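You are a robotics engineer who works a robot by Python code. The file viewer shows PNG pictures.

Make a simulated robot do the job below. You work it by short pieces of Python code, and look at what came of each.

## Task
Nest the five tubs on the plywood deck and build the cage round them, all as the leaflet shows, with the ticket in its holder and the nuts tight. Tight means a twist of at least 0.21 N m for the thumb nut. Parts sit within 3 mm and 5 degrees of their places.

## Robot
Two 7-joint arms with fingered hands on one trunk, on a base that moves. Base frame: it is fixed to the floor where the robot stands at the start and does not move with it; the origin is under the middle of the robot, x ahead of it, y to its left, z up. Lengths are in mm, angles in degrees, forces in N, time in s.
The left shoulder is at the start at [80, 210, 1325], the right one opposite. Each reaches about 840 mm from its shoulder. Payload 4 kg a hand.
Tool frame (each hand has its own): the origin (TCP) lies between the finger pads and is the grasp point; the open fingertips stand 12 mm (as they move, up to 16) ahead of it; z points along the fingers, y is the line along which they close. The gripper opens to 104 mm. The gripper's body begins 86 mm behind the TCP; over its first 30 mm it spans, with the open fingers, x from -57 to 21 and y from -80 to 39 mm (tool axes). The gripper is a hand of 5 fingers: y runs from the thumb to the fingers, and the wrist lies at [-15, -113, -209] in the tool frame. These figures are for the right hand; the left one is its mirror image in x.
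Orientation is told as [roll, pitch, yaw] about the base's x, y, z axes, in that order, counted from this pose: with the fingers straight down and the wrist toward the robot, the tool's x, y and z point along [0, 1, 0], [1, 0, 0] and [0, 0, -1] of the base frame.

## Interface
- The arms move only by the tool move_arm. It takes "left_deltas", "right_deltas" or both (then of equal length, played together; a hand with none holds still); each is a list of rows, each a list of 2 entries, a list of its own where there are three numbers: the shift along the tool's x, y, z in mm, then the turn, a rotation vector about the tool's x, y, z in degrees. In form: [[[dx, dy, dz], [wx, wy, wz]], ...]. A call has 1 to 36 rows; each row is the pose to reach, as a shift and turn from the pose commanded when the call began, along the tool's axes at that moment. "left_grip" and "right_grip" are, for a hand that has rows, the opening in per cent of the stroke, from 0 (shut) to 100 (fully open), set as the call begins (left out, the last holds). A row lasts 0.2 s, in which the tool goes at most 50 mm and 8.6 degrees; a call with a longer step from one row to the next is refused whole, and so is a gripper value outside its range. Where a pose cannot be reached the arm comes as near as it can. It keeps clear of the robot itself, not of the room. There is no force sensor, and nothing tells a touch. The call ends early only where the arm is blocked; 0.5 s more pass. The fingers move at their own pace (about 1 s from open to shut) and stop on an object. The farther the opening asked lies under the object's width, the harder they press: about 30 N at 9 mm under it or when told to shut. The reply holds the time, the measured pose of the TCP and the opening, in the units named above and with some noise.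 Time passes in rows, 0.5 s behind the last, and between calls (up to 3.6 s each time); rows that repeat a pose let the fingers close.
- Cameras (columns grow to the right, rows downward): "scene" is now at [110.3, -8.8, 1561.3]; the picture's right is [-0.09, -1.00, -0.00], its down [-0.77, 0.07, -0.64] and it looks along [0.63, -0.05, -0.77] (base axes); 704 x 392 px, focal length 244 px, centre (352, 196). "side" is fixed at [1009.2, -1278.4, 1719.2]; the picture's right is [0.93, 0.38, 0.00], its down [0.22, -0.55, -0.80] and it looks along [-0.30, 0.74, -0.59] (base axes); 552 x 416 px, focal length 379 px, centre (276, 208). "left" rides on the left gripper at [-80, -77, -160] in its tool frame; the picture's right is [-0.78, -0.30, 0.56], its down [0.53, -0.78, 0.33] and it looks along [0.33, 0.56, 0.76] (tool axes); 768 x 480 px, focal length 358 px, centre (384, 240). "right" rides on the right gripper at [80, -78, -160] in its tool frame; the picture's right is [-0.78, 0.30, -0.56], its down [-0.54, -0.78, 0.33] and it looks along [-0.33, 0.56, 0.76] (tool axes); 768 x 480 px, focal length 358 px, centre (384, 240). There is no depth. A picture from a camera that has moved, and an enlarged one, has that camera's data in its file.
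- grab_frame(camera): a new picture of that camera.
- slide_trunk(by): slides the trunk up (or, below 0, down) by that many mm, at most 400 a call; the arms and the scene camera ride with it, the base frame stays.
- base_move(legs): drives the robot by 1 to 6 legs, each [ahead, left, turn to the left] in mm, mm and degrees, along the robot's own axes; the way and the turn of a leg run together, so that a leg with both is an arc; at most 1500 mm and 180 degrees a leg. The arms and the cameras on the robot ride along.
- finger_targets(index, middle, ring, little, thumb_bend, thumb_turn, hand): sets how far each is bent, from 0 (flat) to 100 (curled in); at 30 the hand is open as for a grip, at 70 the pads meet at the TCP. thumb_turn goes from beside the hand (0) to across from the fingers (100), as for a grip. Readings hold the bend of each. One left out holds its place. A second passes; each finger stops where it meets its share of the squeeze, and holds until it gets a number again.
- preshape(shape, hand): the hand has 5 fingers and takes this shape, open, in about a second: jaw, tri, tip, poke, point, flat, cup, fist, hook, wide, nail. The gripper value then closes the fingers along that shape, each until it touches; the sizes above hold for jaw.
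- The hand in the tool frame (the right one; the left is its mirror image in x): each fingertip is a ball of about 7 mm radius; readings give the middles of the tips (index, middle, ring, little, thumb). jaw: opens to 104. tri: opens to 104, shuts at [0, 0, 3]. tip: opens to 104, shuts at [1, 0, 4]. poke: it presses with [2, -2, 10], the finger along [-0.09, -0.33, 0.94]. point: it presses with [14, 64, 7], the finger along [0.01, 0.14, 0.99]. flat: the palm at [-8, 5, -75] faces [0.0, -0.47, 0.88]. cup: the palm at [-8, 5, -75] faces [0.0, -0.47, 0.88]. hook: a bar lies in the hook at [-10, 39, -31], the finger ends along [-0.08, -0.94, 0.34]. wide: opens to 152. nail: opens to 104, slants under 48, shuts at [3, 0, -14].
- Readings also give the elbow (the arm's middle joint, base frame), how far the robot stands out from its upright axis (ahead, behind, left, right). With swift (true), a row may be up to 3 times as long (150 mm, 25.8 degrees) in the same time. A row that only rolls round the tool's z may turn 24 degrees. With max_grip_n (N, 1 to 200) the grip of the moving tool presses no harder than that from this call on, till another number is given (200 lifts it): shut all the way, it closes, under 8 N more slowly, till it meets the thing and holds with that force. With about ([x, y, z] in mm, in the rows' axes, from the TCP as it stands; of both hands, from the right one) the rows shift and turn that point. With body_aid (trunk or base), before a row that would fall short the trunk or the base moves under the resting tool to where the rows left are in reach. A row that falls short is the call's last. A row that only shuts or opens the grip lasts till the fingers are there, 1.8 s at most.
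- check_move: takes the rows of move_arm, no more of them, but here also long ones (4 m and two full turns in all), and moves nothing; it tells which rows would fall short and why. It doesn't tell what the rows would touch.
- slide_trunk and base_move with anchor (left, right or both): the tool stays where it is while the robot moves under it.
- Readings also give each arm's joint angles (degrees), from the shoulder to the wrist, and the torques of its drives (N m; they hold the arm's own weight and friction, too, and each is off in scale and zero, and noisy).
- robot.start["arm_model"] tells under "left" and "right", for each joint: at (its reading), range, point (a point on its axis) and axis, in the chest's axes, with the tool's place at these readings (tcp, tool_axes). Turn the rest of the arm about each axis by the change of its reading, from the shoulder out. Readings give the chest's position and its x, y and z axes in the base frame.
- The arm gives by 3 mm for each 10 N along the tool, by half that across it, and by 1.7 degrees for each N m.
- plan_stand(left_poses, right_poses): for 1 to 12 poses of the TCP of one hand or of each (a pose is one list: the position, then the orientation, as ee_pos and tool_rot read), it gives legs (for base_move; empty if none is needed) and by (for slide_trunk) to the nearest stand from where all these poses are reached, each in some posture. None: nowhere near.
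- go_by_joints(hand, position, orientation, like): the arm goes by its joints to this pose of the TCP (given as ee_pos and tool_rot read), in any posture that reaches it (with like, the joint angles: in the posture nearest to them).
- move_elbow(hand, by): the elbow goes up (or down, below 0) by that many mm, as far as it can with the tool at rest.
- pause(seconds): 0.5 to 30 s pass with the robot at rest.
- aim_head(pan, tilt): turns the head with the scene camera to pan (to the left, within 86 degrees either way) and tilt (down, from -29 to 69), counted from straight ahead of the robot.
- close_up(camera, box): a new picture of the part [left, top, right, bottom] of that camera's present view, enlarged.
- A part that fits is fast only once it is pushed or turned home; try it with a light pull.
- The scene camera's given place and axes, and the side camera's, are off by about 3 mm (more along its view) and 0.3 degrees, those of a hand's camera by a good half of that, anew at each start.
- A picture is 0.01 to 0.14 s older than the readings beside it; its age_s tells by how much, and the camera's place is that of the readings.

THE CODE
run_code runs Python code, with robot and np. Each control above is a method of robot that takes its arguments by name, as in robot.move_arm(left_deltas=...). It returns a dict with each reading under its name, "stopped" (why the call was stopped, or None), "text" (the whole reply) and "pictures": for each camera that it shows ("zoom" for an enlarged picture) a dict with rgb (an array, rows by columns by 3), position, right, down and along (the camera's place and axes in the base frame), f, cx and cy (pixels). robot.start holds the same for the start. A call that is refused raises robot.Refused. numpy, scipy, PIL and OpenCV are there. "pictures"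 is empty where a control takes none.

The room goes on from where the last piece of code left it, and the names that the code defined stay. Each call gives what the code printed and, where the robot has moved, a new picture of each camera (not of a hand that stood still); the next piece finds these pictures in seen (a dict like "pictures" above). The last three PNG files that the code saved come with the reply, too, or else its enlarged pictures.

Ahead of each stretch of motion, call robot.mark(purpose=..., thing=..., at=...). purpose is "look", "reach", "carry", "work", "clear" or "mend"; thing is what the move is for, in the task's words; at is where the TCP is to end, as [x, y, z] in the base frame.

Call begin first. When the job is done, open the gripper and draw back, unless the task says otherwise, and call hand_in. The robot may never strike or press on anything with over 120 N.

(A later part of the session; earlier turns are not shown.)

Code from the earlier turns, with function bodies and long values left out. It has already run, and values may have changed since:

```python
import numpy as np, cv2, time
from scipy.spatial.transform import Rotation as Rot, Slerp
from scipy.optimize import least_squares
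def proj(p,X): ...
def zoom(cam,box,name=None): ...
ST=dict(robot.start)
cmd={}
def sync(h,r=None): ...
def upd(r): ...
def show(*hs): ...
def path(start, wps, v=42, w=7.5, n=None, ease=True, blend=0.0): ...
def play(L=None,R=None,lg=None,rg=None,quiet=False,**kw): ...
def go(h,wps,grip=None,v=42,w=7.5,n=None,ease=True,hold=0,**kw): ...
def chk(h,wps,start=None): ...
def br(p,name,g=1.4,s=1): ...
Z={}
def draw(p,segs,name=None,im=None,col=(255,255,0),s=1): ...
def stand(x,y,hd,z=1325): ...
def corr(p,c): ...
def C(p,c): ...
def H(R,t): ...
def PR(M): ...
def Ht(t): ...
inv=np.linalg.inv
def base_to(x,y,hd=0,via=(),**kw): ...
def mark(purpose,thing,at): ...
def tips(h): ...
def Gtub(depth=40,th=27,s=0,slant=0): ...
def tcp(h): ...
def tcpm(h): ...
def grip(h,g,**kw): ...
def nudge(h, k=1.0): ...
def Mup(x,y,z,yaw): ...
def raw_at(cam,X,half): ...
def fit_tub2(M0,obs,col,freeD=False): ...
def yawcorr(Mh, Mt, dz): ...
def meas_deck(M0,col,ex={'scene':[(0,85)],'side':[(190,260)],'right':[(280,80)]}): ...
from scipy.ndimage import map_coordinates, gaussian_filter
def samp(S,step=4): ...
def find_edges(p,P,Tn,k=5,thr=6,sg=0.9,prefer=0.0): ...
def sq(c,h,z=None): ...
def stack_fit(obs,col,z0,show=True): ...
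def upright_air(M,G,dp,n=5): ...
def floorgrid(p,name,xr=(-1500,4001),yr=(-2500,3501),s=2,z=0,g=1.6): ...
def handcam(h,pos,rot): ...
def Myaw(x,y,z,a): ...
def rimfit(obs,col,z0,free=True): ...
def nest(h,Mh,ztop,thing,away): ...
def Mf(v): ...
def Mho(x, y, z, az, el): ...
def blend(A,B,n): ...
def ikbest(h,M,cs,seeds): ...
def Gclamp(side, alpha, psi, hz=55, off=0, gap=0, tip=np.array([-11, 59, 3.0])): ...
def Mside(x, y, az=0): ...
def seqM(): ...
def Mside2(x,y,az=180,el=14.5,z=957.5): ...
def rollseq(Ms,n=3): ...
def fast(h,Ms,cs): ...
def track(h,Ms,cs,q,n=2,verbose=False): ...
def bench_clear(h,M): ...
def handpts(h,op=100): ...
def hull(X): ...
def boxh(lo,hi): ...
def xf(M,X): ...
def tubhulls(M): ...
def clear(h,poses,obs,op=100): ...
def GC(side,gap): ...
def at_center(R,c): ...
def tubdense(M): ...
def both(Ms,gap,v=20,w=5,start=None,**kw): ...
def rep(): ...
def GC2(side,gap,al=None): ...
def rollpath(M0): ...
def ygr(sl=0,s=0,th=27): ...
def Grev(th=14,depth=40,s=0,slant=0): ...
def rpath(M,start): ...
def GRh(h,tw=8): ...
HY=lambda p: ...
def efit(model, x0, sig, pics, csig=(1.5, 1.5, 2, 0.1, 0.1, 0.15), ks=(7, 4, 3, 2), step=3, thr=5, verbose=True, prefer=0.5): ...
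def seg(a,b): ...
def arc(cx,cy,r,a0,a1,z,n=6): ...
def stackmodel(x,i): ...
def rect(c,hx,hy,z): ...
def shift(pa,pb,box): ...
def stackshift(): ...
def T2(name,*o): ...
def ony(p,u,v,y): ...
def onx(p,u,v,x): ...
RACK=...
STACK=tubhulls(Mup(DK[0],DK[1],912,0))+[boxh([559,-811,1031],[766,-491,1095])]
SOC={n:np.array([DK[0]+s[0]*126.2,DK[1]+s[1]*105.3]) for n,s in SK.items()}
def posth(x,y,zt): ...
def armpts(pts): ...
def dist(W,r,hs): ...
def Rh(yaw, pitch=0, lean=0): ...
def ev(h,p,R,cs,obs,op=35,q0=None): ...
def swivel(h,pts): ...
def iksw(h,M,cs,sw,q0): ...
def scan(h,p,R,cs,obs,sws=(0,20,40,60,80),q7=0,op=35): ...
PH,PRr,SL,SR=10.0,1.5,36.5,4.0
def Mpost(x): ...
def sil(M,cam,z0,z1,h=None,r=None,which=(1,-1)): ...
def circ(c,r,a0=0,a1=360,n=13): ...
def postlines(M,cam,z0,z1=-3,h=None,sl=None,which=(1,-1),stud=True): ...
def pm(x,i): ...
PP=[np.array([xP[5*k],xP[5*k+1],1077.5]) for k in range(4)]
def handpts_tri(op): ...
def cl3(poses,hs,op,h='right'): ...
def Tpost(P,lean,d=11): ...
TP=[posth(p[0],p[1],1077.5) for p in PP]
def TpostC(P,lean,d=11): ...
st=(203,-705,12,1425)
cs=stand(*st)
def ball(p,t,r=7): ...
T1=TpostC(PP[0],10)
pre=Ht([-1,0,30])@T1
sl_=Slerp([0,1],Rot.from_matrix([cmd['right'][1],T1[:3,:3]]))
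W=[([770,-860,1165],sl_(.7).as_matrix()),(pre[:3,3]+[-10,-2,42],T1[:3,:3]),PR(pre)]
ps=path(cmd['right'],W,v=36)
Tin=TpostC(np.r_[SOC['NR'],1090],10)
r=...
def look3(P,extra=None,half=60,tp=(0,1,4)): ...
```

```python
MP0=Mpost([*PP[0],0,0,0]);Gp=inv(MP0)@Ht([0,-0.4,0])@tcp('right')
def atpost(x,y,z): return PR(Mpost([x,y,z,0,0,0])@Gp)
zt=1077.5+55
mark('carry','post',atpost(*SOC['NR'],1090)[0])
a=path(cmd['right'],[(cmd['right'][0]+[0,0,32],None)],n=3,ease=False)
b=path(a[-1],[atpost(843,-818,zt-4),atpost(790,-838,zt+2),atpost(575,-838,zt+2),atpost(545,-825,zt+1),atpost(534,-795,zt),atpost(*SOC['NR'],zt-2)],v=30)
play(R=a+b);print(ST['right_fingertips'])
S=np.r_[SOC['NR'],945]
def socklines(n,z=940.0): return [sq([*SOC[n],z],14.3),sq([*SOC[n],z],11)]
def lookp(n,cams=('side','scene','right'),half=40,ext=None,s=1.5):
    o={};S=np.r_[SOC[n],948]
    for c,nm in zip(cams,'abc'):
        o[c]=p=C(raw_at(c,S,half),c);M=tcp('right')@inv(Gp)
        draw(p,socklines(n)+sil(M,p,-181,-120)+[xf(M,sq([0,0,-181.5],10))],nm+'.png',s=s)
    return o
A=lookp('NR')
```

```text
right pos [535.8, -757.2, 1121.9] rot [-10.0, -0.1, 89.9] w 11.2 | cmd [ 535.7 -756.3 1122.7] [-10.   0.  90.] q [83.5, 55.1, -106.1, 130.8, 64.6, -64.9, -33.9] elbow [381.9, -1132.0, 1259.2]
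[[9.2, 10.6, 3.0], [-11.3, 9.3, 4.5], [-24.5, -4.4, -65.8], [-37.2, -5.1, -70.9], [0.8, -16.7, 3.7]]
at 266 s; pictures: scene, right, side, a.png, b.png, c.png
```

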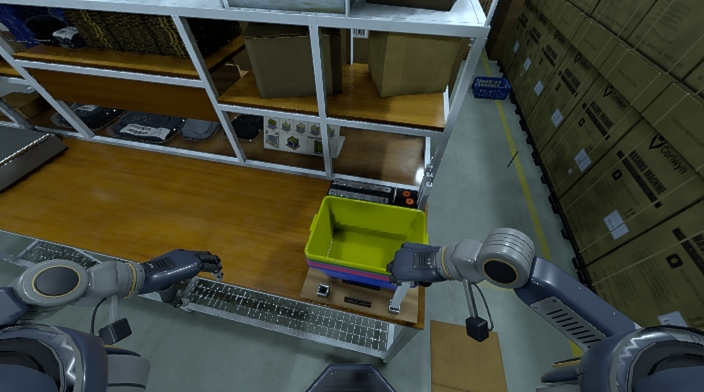

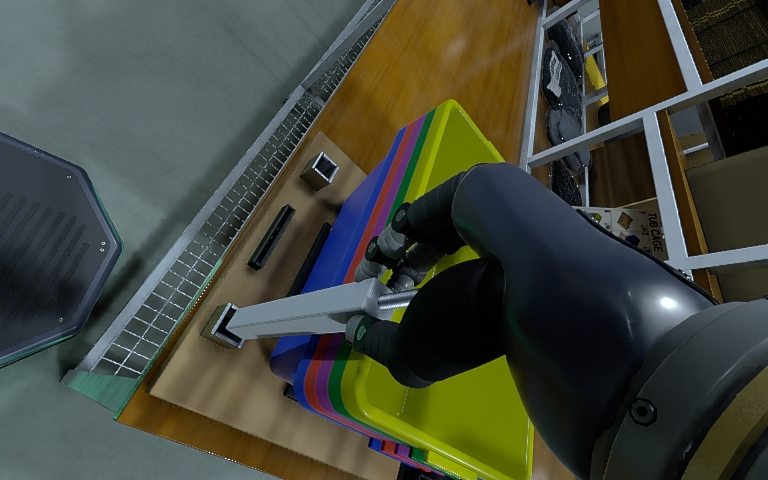

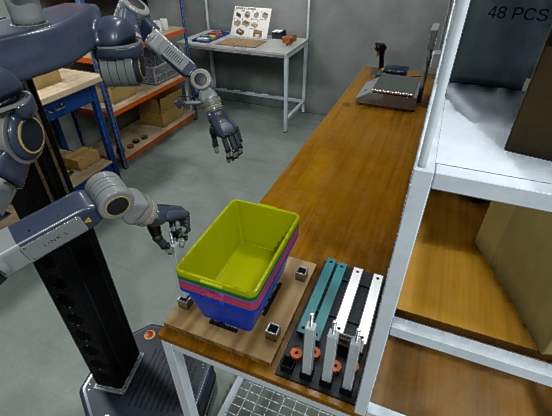

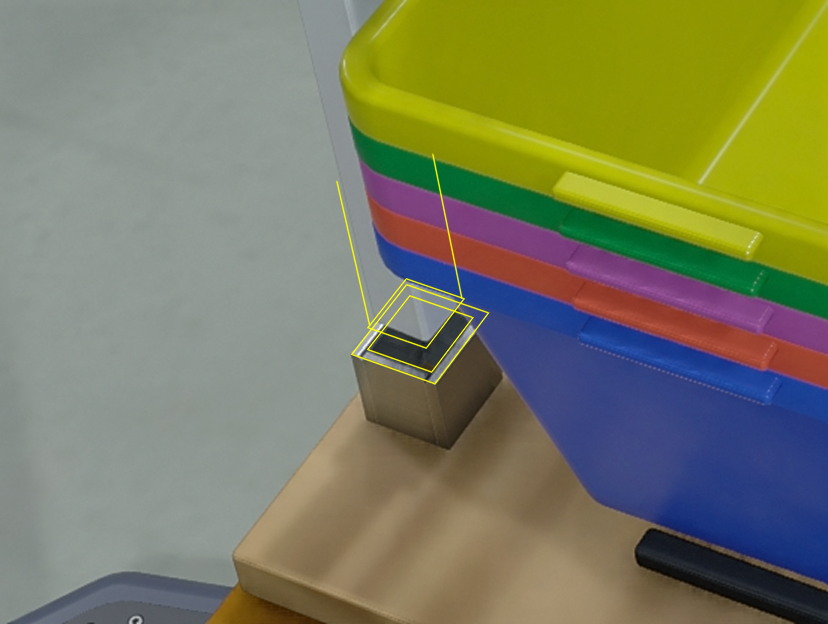

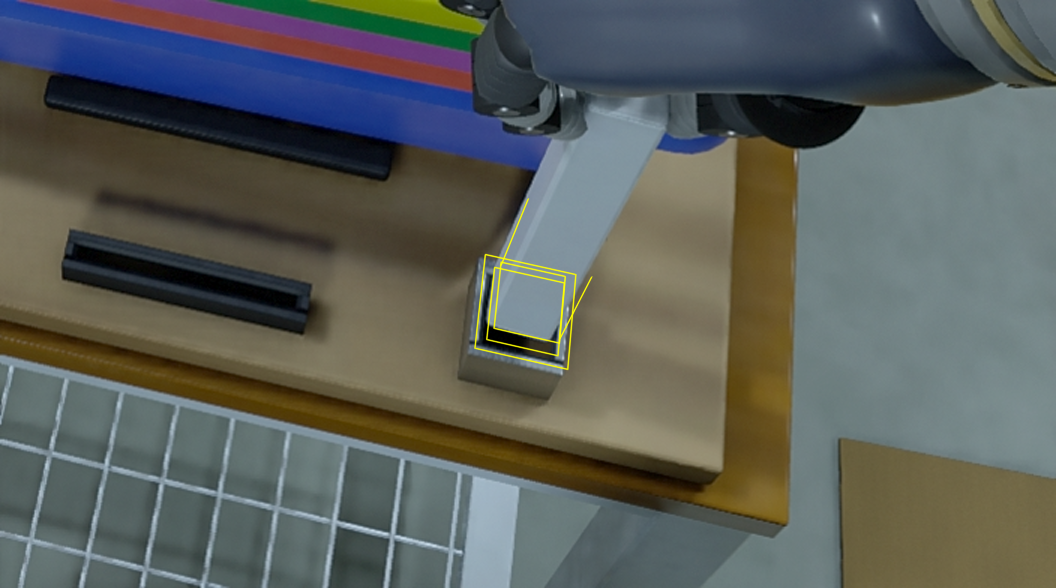

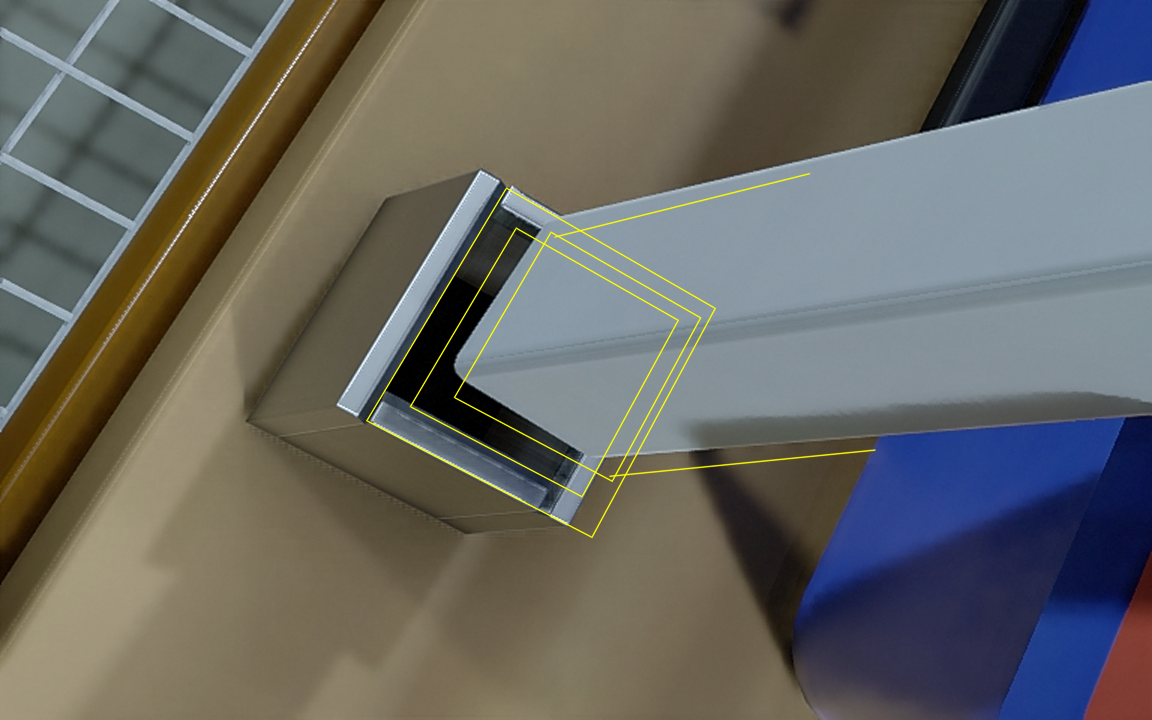

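```python
PL_=181.5;ZS=940.3
def vis_faces(M,cam):
    c=xf(inv(M),np.array(cam['position']));return [n for n in((1,0),(-1,0),(0,1),(0,-1)) if c[0]*n[0]+c[1]*n[1]>18]
def edge_of(n,h,z,l): t=(-n[1],n[0]);return np.array([[n[0]*h-t[0]*l,n[1]*h-t[1]*l,z],[n[0]*h+t[0]*l,n[1]*h+t[1]*l,z]])
def sockmodel(n,cam,zs=ZS,so=14.3,which=(1,-1)):
    M=Ht([*SOC[n],0]);out=sil(M,cam,911,zs-2,so,.2,which)
    for f in vis_faces(M,cam): out+=[xf(M,edge_of(f,so,zs-.7,12)),xf(M,edge_of(f,so,909.6,12))]
    return out
def Mbot(x): return H(Rot.from_euler('xyz',x[3:6],degrees=True).as_matrix(),x[:3])
def botmodel(M,cam,top,which=(1,-1)):
    out=sil(M,cam,5,top,which=which)
    for f in vis_faces(M,cam): out.append(xf(M,edge_of(f,PH-.4,.4,7.5)))
    return out
def init_cam(p,n,r=30):
    # coarse 2-d alignment of the socket outline, returned as a shifted camera
    P,Tn=samp(np.vstack([sockmodel(n,p)[0]]),1.5);Ps=[samp(S,1.5) for S in sockmodel(n,p)];P=np.vstack([a for a,b in Ps]);Tn=np.vstack([b for a,b in Ps])
    return shiftcam(p,P,Tn,r)
def shiftcam(p,P,Tn,r=30):
    g=gaussian_filter(255*(p['rgb']/255.)**(1/1.4),(1.2,1.2,0));gy,gx=np.gradient(g,axis=(0,1));uv=proj(p,P);t=proj(p,P+Tn*.5)-uv;t/=np.linalg.norm(t,axis=1)[:,None];nr=np.c_[-t[:,1],t[:,0]];best=(-1,0,0)
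    for du in range(-r,r+1):
        for dv in range(-r,r+1):
            i=np.clip((uv[:,0]+du).astype(int),0,g.shape[1]-1);j=np.clip((uv[:,1]+dv).astype(int),0,g.shape[0]-1)
            s=np.minimum(np.linalg.norm(gx[j,i]*nr[:,:1]+gy[j,i]*nr[:,1:],axis=1),4).mean()*(1-.15*(du*du+dv*dv)/r/r)
            if s>best[0]: best=(s,du,dv)
    d=(P.mean(0)-p['position'])@p['along']/p['f'];q=corr(p,np.array([-best[1]*d,-best[2]*d,0,0,0,0]));return q,np.round([best[1]*d,best[2]*d],2)
def measpost(n,cfg,x0=None,half=45,show=True):
    # cfg: camera -> (length of post seen, which silhouettes)
    M=tcp('right')@inv(Gp)@Ht([0,0,-PL_]);x0=np.r_[M[:3,3],Rot.from_matrix(M[:3,:3]).as_euler('xyz',degrees=True)] if x0 is None else x0
    pics=[];S=np.r_[SOC[n],955]
    for c in cfg:
        p=C(raw_at(c,S,half),c);q,sh=init_cam(p,n,r=int(min(35,4.5*p['f']/np.linalg.norm(S-p['position']))));pics.append(q);print(c,sh,end=' ')
    cf=list(cfg.values())
    mod=lambda x,i:sockmodel(n,pics[i],x[6])+botmodel(Mbot(x),pics[i],*cf[i])
    x,pp,sd=efit(mod,np.r_[x0,ZS],[3,3,3,1.5,1.5,5,.5],pics,csig=(1,1,2,.05,.05,.15),ks=(14,9,5,3,2),step=1.2,thr=3)
    print('bottom rel',(x[:3]-[*SOC[n],x[6]]).round(2).tolist(),'rot',x[3:6].round(2).tolist(),'zs',x[6].round(2),'sd',sd.round(2).tolist())
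    if show:
        for i,(p,nm) in enumerate(zip(pp,'abc')): draw(p,mod(x,i),nm+'.png',s=1.5)
    return x
xb=measpost('NR',{'side':(70,(1,)),'scene':(120,(1,-1)),'right':(110,(1,-1))})
```

```text
side [-0.4  0.4] scene [-0.5 -0.5] right [-1.4 -1.4] n [152, 219, 254] of [202, 338, 322] med px 0.14 cam [[0.07, 0.47, 0.53, -0.03, -0.01, 0.06], [-0.16, 0.24, -0.65, -0.01, -0.01, 0.05], [2.36, -0.24, -1.89, 0.02, 0.05, -0.02]]
bottom rel [1.21, 1.08, 9.61] rot [0.77, 0.16, -2.45] zs 940.25 sd [0.09, 0.08, 0.29, 0.08, 0.12, 0.45, 0.22]
at 266 s; pictures: a.png, b.png, c.png
```

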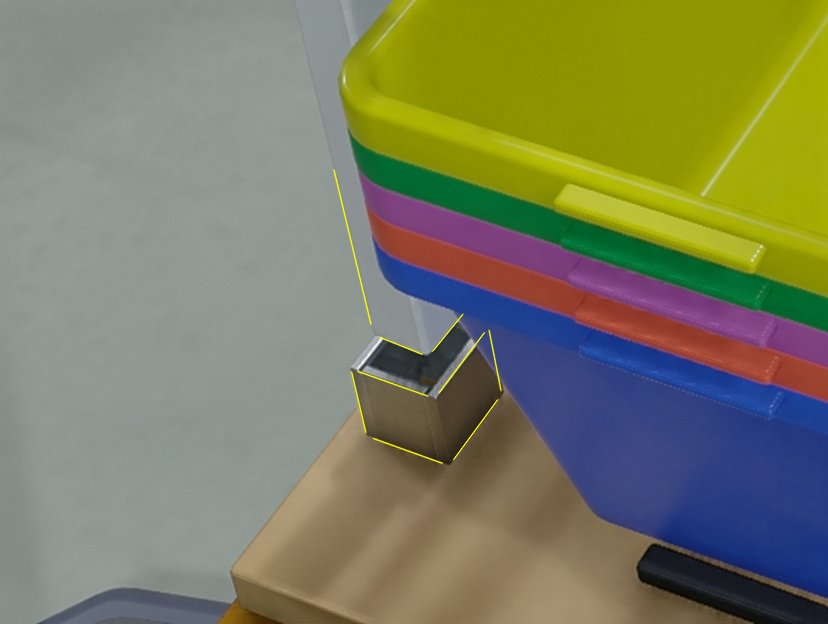

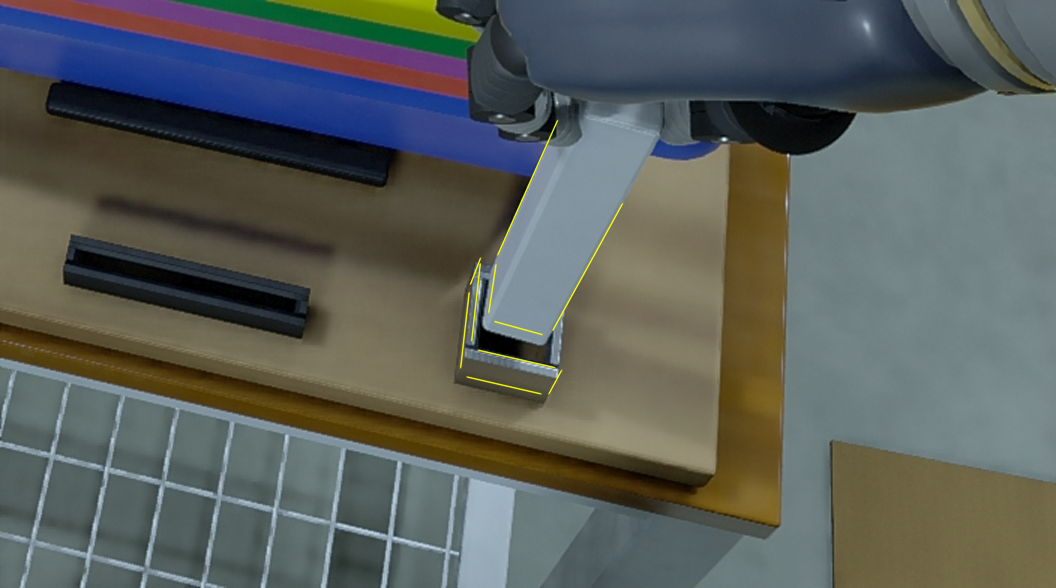

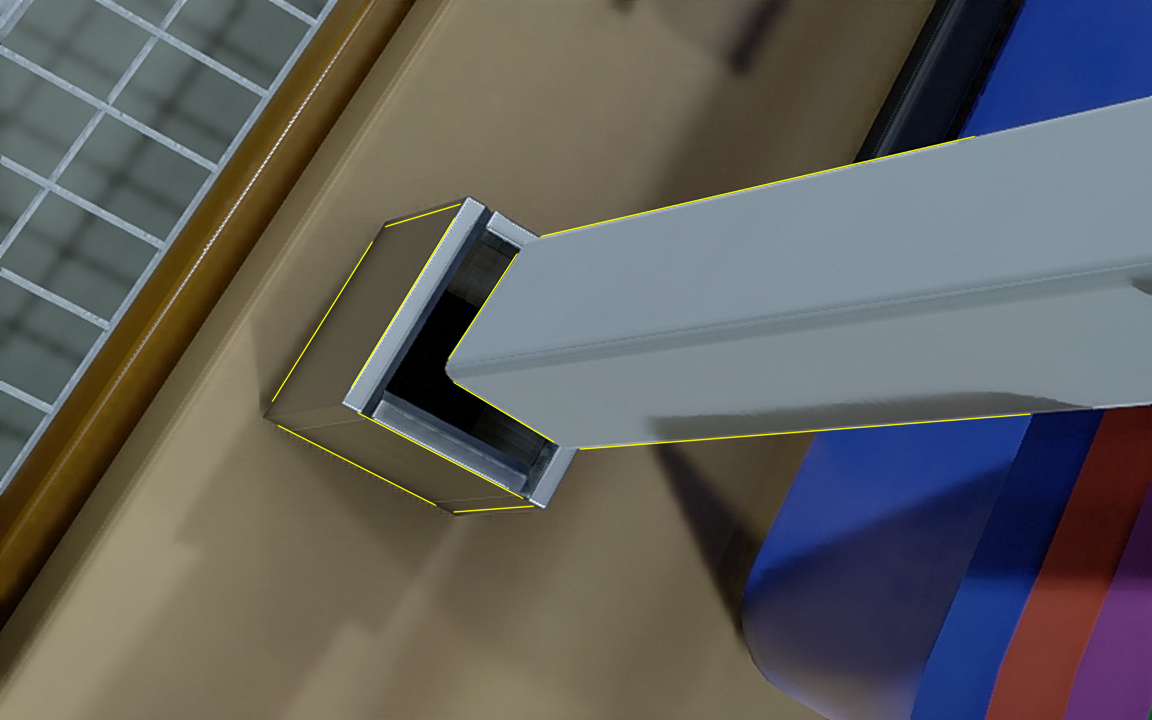

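```python
Gb=inv(Mbot(xb))@tcp('right')
def atbot(n,dz,d=(0,0)): return PR(Ht([SOC[n][0]+d[0],SOC[n][1]+d[1],ZS+dz])@Gb)
play(R=[atbot('NR',z) for z in(6,3,0,-3,-7,-12)]);print(ST['right_fingertips'],ST['right_joint torques'],np.array(ST['right_ee_pos'])-cmd['right'][0])
for c,nm in(('side','a'),('right','b')): br(raw_at(c,np.r_[SOC['NR'],950],45),nm+'.png',1.3,1.3)
br(raw_at('right',cmd['right'][0],40),'c.png',1.5,1.3)
```

```text
right pos [533.5, -752.1, 1107.4] rot [-10.3, 0.3, 92.5] w 8.0 | cmd [ 534.1 -755.1 1101.2] [-10.1   0.8  92.4] q [83.2, 54.5, -109.2, 129.0, 63.5, -63.0, -37.0] elbow [386.7, -1131.9, 1259.8]
[[9.9, 13.3, 3.6], [-9.6, 4.2, 0.4], [-24.5, -4.4, -65.8], [-37.2, -5.1, -70.9], [-5.4, -10.6, 1.6]] [0.74, 5.96, 0.47, 0.05, -0.57, -1.15, -0.07] [-0.6  3.   6.2]
at 268 s; pictures: scene, right, side, a.png, b.png, c.png
```

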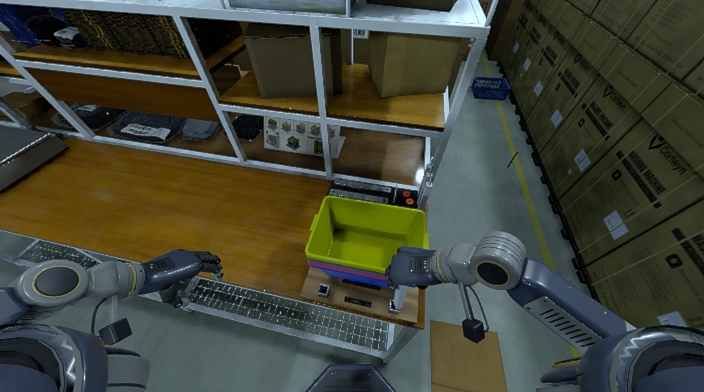

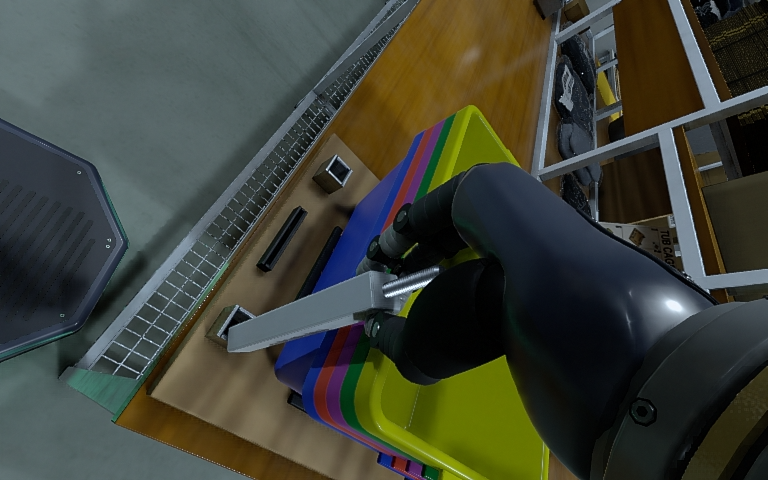

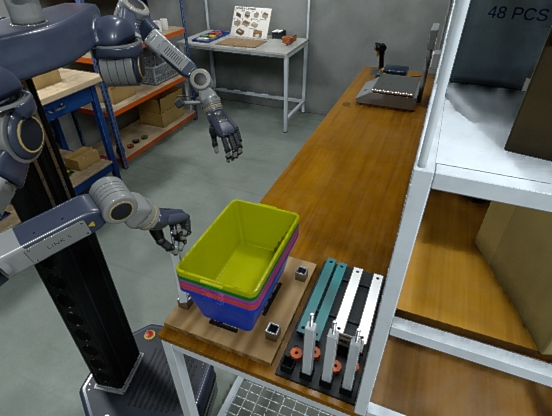

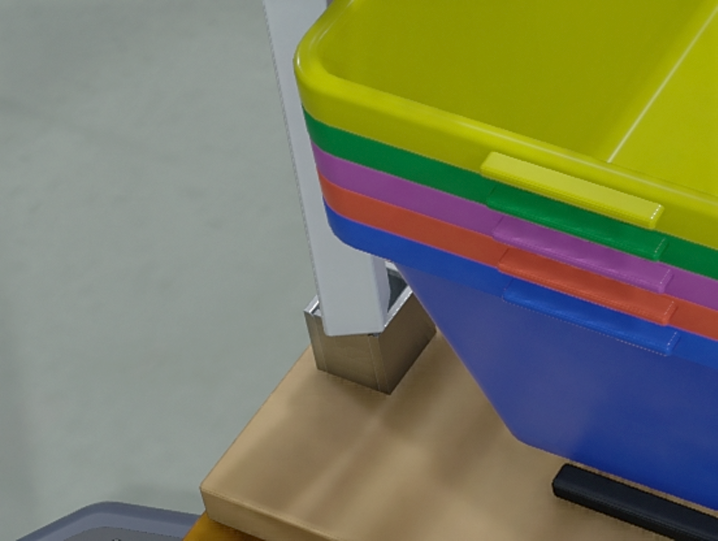

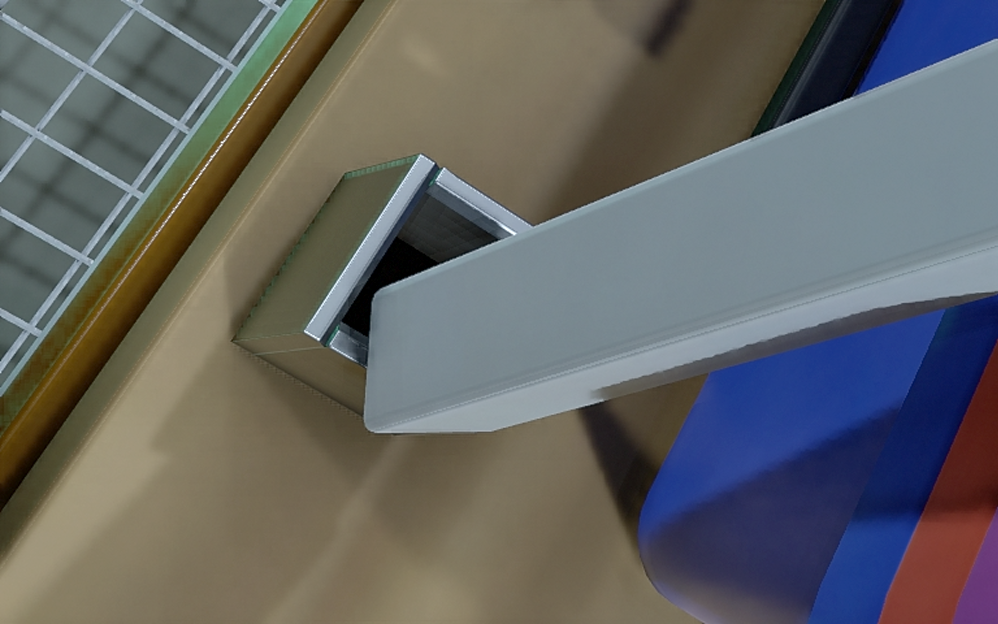

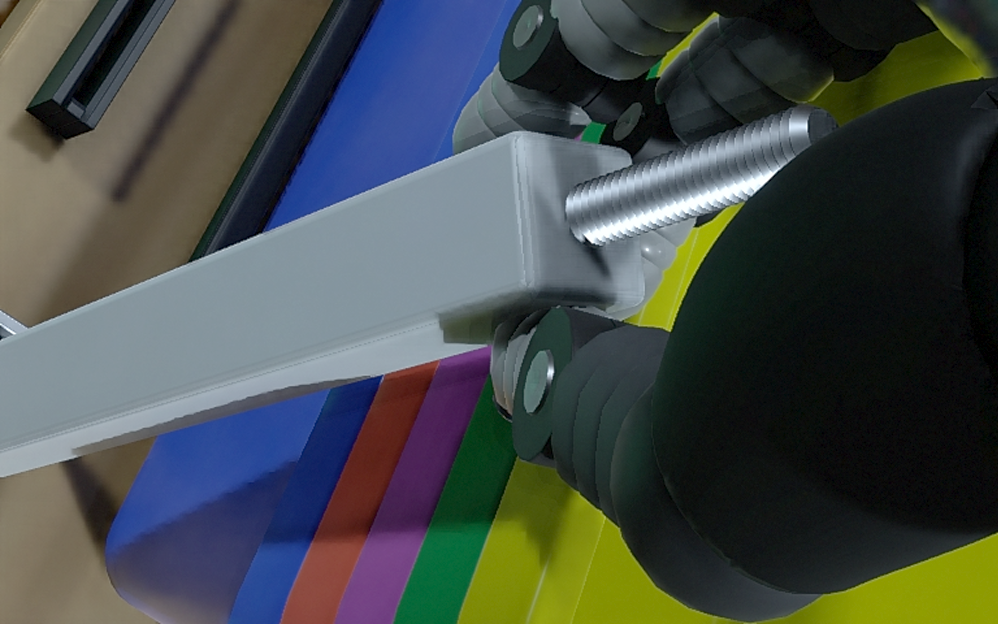

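```python
Z['m_r']=C(zoom('right',[190,200,470,375]),'right');Z['m_s']=C(raw_at('side',[536,-756,1050],125),'side');Z['m_c']=C(raw_at('scene',[536,-756,1060],75),'scene');Z['m_s2']=C(raw_at('side',[536,-756,1120],45),'side')
br(Z['m_r'],'a.png',1.5,1.6);br(Z['m_s2'],'b.png',1.4,2);br(Z['m_c'],'c.png',1.5,2)
print(tips('right').round(1).tolist(),ST['right_bend'])
```

```text
[[523.8, -739.2, 1102.0], [542.8, -747.5, 1108.7], [546.0, -755.6, 1176.5], [557.6, -755.8, 1183.8], [539.6, -762.4, 1106.8]] [64.0, 72.0, 100.0, 100.0, 64.0, 100.0]
at 268 s; pictures: a.png, b.png, c.png
```

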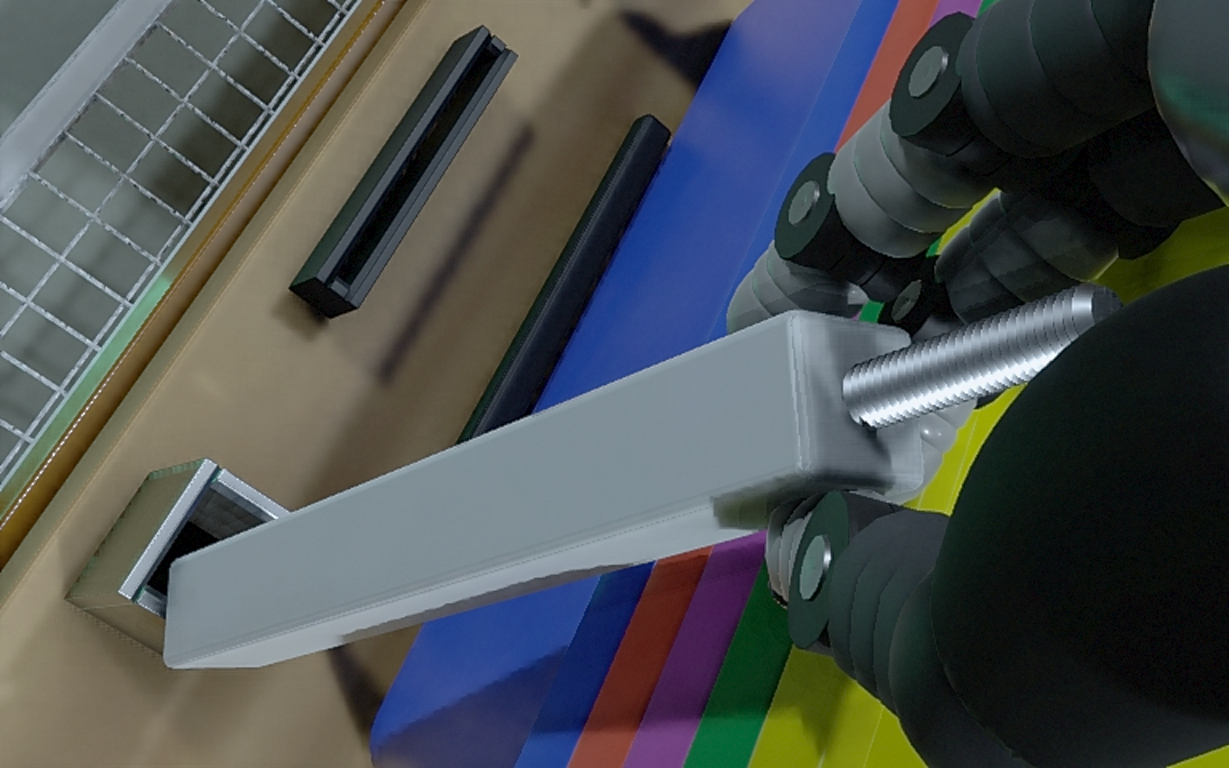

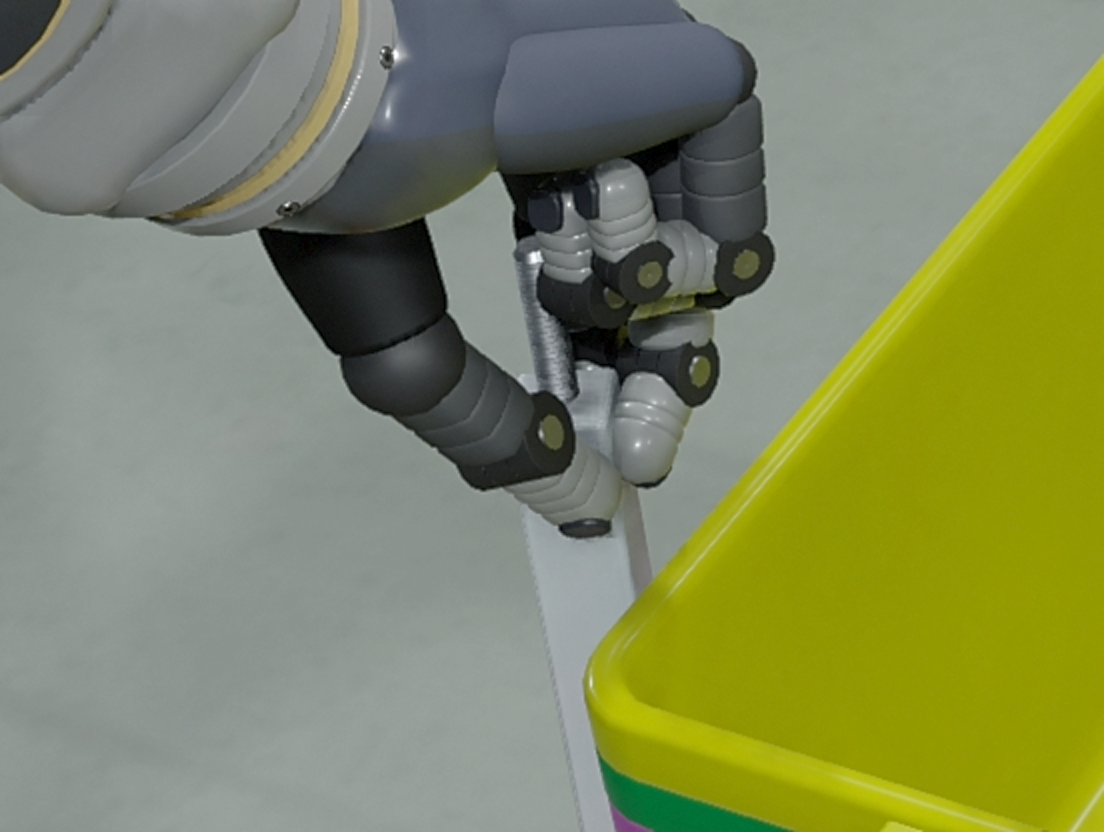

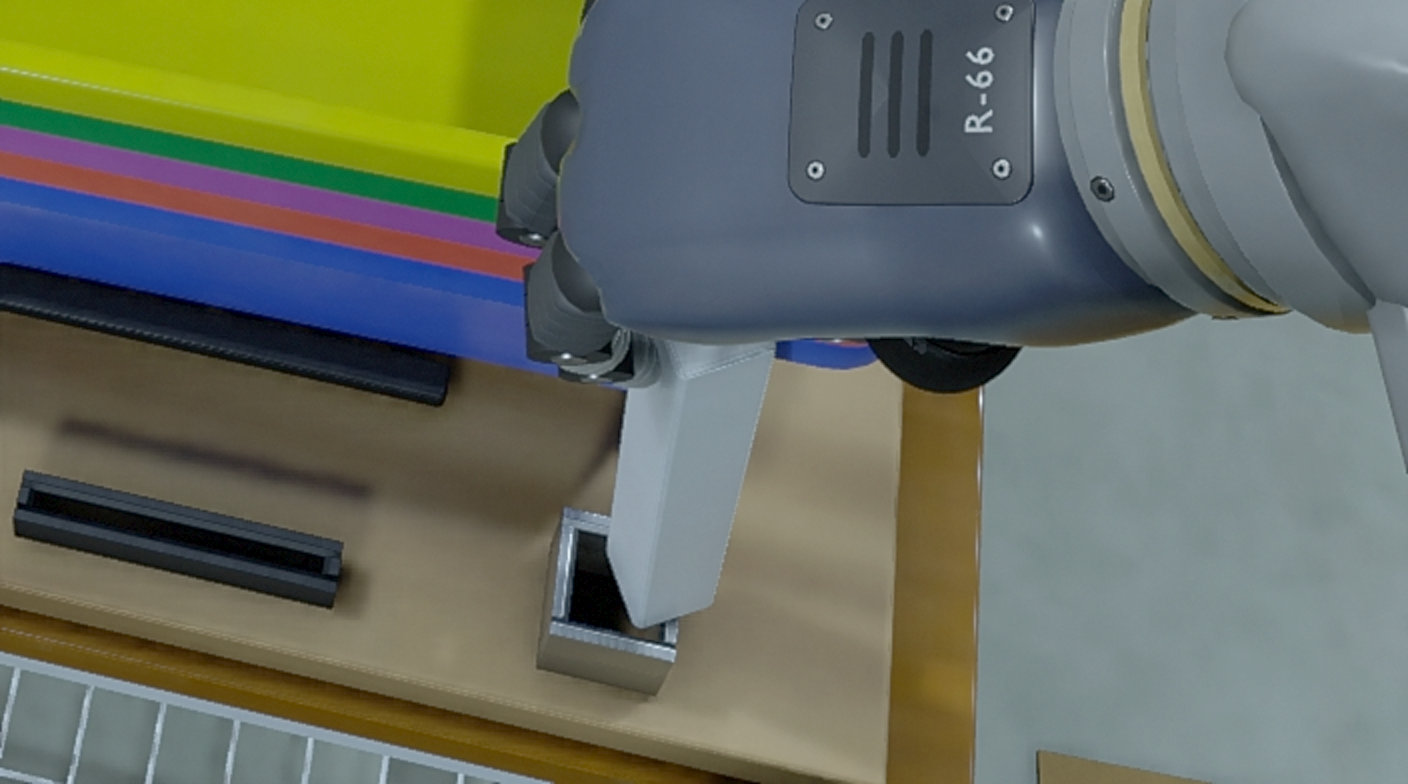

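```python
qr,sh=init_cam(C(raw_at('right',np.r_[SOC['NR'],955],45),'right'),'NR',35);print(sh)
def ptfit(obs,x0,L=PL_):
    def res(v):
        M=Mbot(v);o=[]
        for k,(p,s,pts) in enumerate(obs):
            q=corr(p,np.r_[v[6+3*k:9+3*k],0,0,0])
            for (a,b,z),uv in pts: o+=list((proj(q,xf(M,np.array([a*9.6,b*9.6,z*L])))-np.array(uv)/s)*np.linalg.norm(M[:3,3]-p['position'])/p['f']/.5)
        return np.r_[o,v[6:]/1.5]
    f=least_squares(res,np.r_[x0,np.zeros(3*len(obs))]);print(f.fun.round(1));return f.x
obs=[(Z['m_r'],1.6,[((-1,1,1),(795,313)),((-1,-1,1),(803,480)),((1,-1,1),(922,487)),((-1,1,0),(170,560)),((-1,-1,0),(166,665)),((1,-1,0),(262,667))]),
     (Z['m_c'],2,[((-1,1,1),(681,380)),((-1,-1,1),(773,350)),((-1,1,0),(638,629)),((-1,-1,0),(712,605)),((1,1,0),(607,549))])]
v=ptfit(obs,[536,-768,941,-4,-2,30]);print(v.round(1));Mb=Mbot(v)
print('top',xf(Mb,[0,0,PL_]));print('tips in post frame',(xf(inv(Mb),tips('right'))-[0,0,PL_]).round(1).tolist())
draw(Z['m_s'],sil(Mb,Z['m_s'],0,PL_)+[xf(Mb,sq([0,0,0],10)),xf(Mb,sq([0,0,PL_],10))]+[ball(Z['m_s'],t) for t in tips('right')[[0,1,4]]],'a.png',s=2)
print(cmd['left'][0],tips('left').round(0).tolist(),ST['left_joint angles'])
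```

```text
[-3.8 -2.2]
[-1.4 -0.3  0.1 -1.5  0.4  0.6  1.2  1.5 -0.6  1.   1.  -0.1 -0.4 -0.8  1.8 -1.  -1.3  1.3  0.1  0.9 -0.7  0.2  0.1  0.7  0.8 -0.3  0.2 -1.1]
[ 538.3 -764.5  935.8   -5.8    0.1   27.5    0.1    1.1    1.2   -0.4    0.3   -1.6]
top [ 529.9 -748.  1116.4]
tips in post frame [[-1.3, 12.0, -13.2], [11.7, -4.7, -8.2], [10.7, -20.2, 58.4], [20.9, -26.4, 65.1], [1.9, -16.2, -11.3]]
[ 422.5 -317.9 1118.3] [[451.0, -339.0, 1114.0], [459.0, -324.0, 1114.0], [468.0, -310.0, 1118.0], [476.0, -297.0, 1130.0], [387.0, -298.0, 1115.0]] [106.3, 101.9, -124.1, 119.7, 123.2, -26.5, -59.6]
at 268 s; pictures: a.png
```

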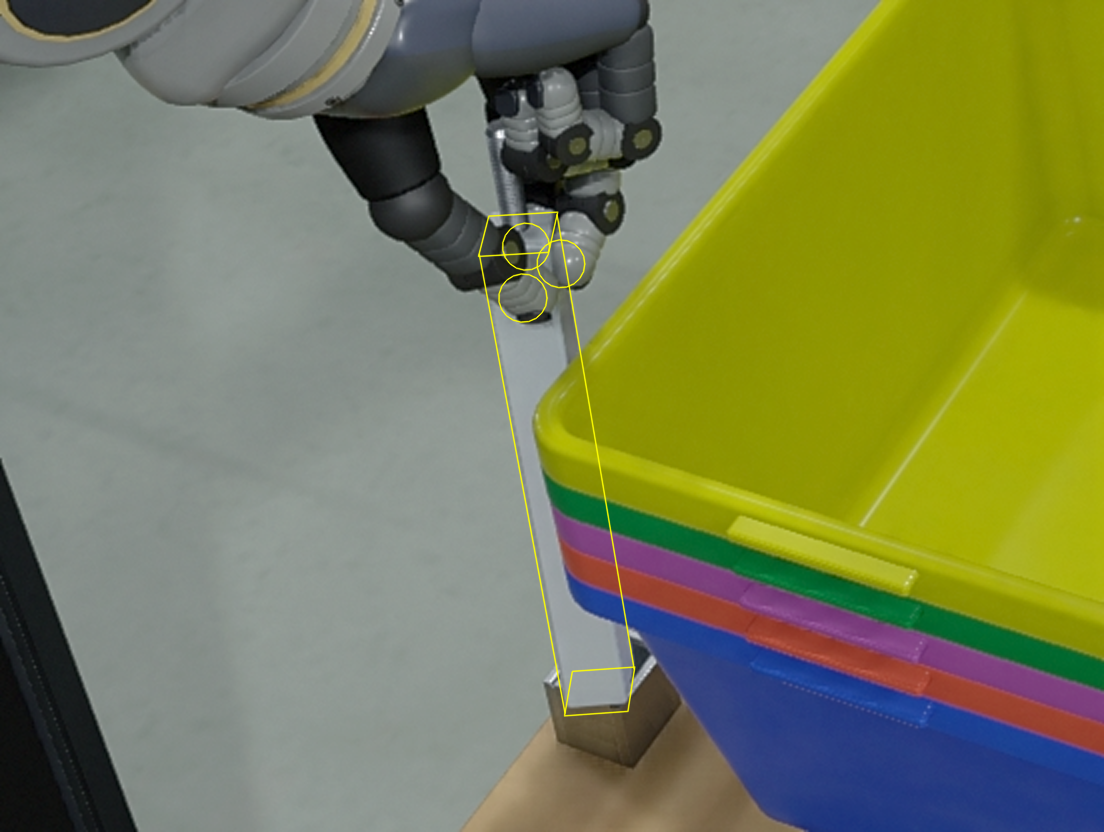

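```python
mark('mend','post',cmd['right'][0]+[0,0,14])
p0=cmd['right'][0].copy()
play(R=[(p0+[0,0,z],cmd['right'][1]) for z in(4,8,12,15)]);print(ST['right_bend'],ST['right_fingertips'],ST['right_joint torques'],np.array(ST['right_ee_pos'])-cmd['right'][0])
Z['m_r']=C(zoom('right',[190,200,470,375]),'right');Z['m_s']=C(raw_at('side',[536,-756,1050],125),'side');Z['m_c']=C(raw_at('scene',[536,-756,1060],75),'scene')
br(Z['m_r'],'a.png',1.5,1.6);br(Z['m_s'],'b.png',1.4,2);br(Z['m_c'],'c.png',1.5,2)
```

```text
right pos [535.6, -757.5, 1115.5] rot [-10.0, 0.9, 92.3] w 5.5 | cmd [ 534.1 -755.1 1116.2] [-10.1   0.8  92.4] q [82.1, 55.3, -106.8, 129.9, 64.7, -64.9, -35.7] elbow [395.6, -1133.0, 1258.7]
[62.0, 73.0, 100.0, 100.0, 64.0, 100.0] [[8.8, 15.5, 5.1], [-8.6, -0.7, 0.2], [-24.5, -4.4, -65.8], [-37.2, -5.1, -70.9], [-0.2, -11.1, 0.8]] [0.56, 4.37, 4.88, 4.82, 0.47, 0.7, -0.01] [ 1.5 -2.4 -0.7]
at 270 s; pictures: scene, right, side, a.png, b.png, c.png
```

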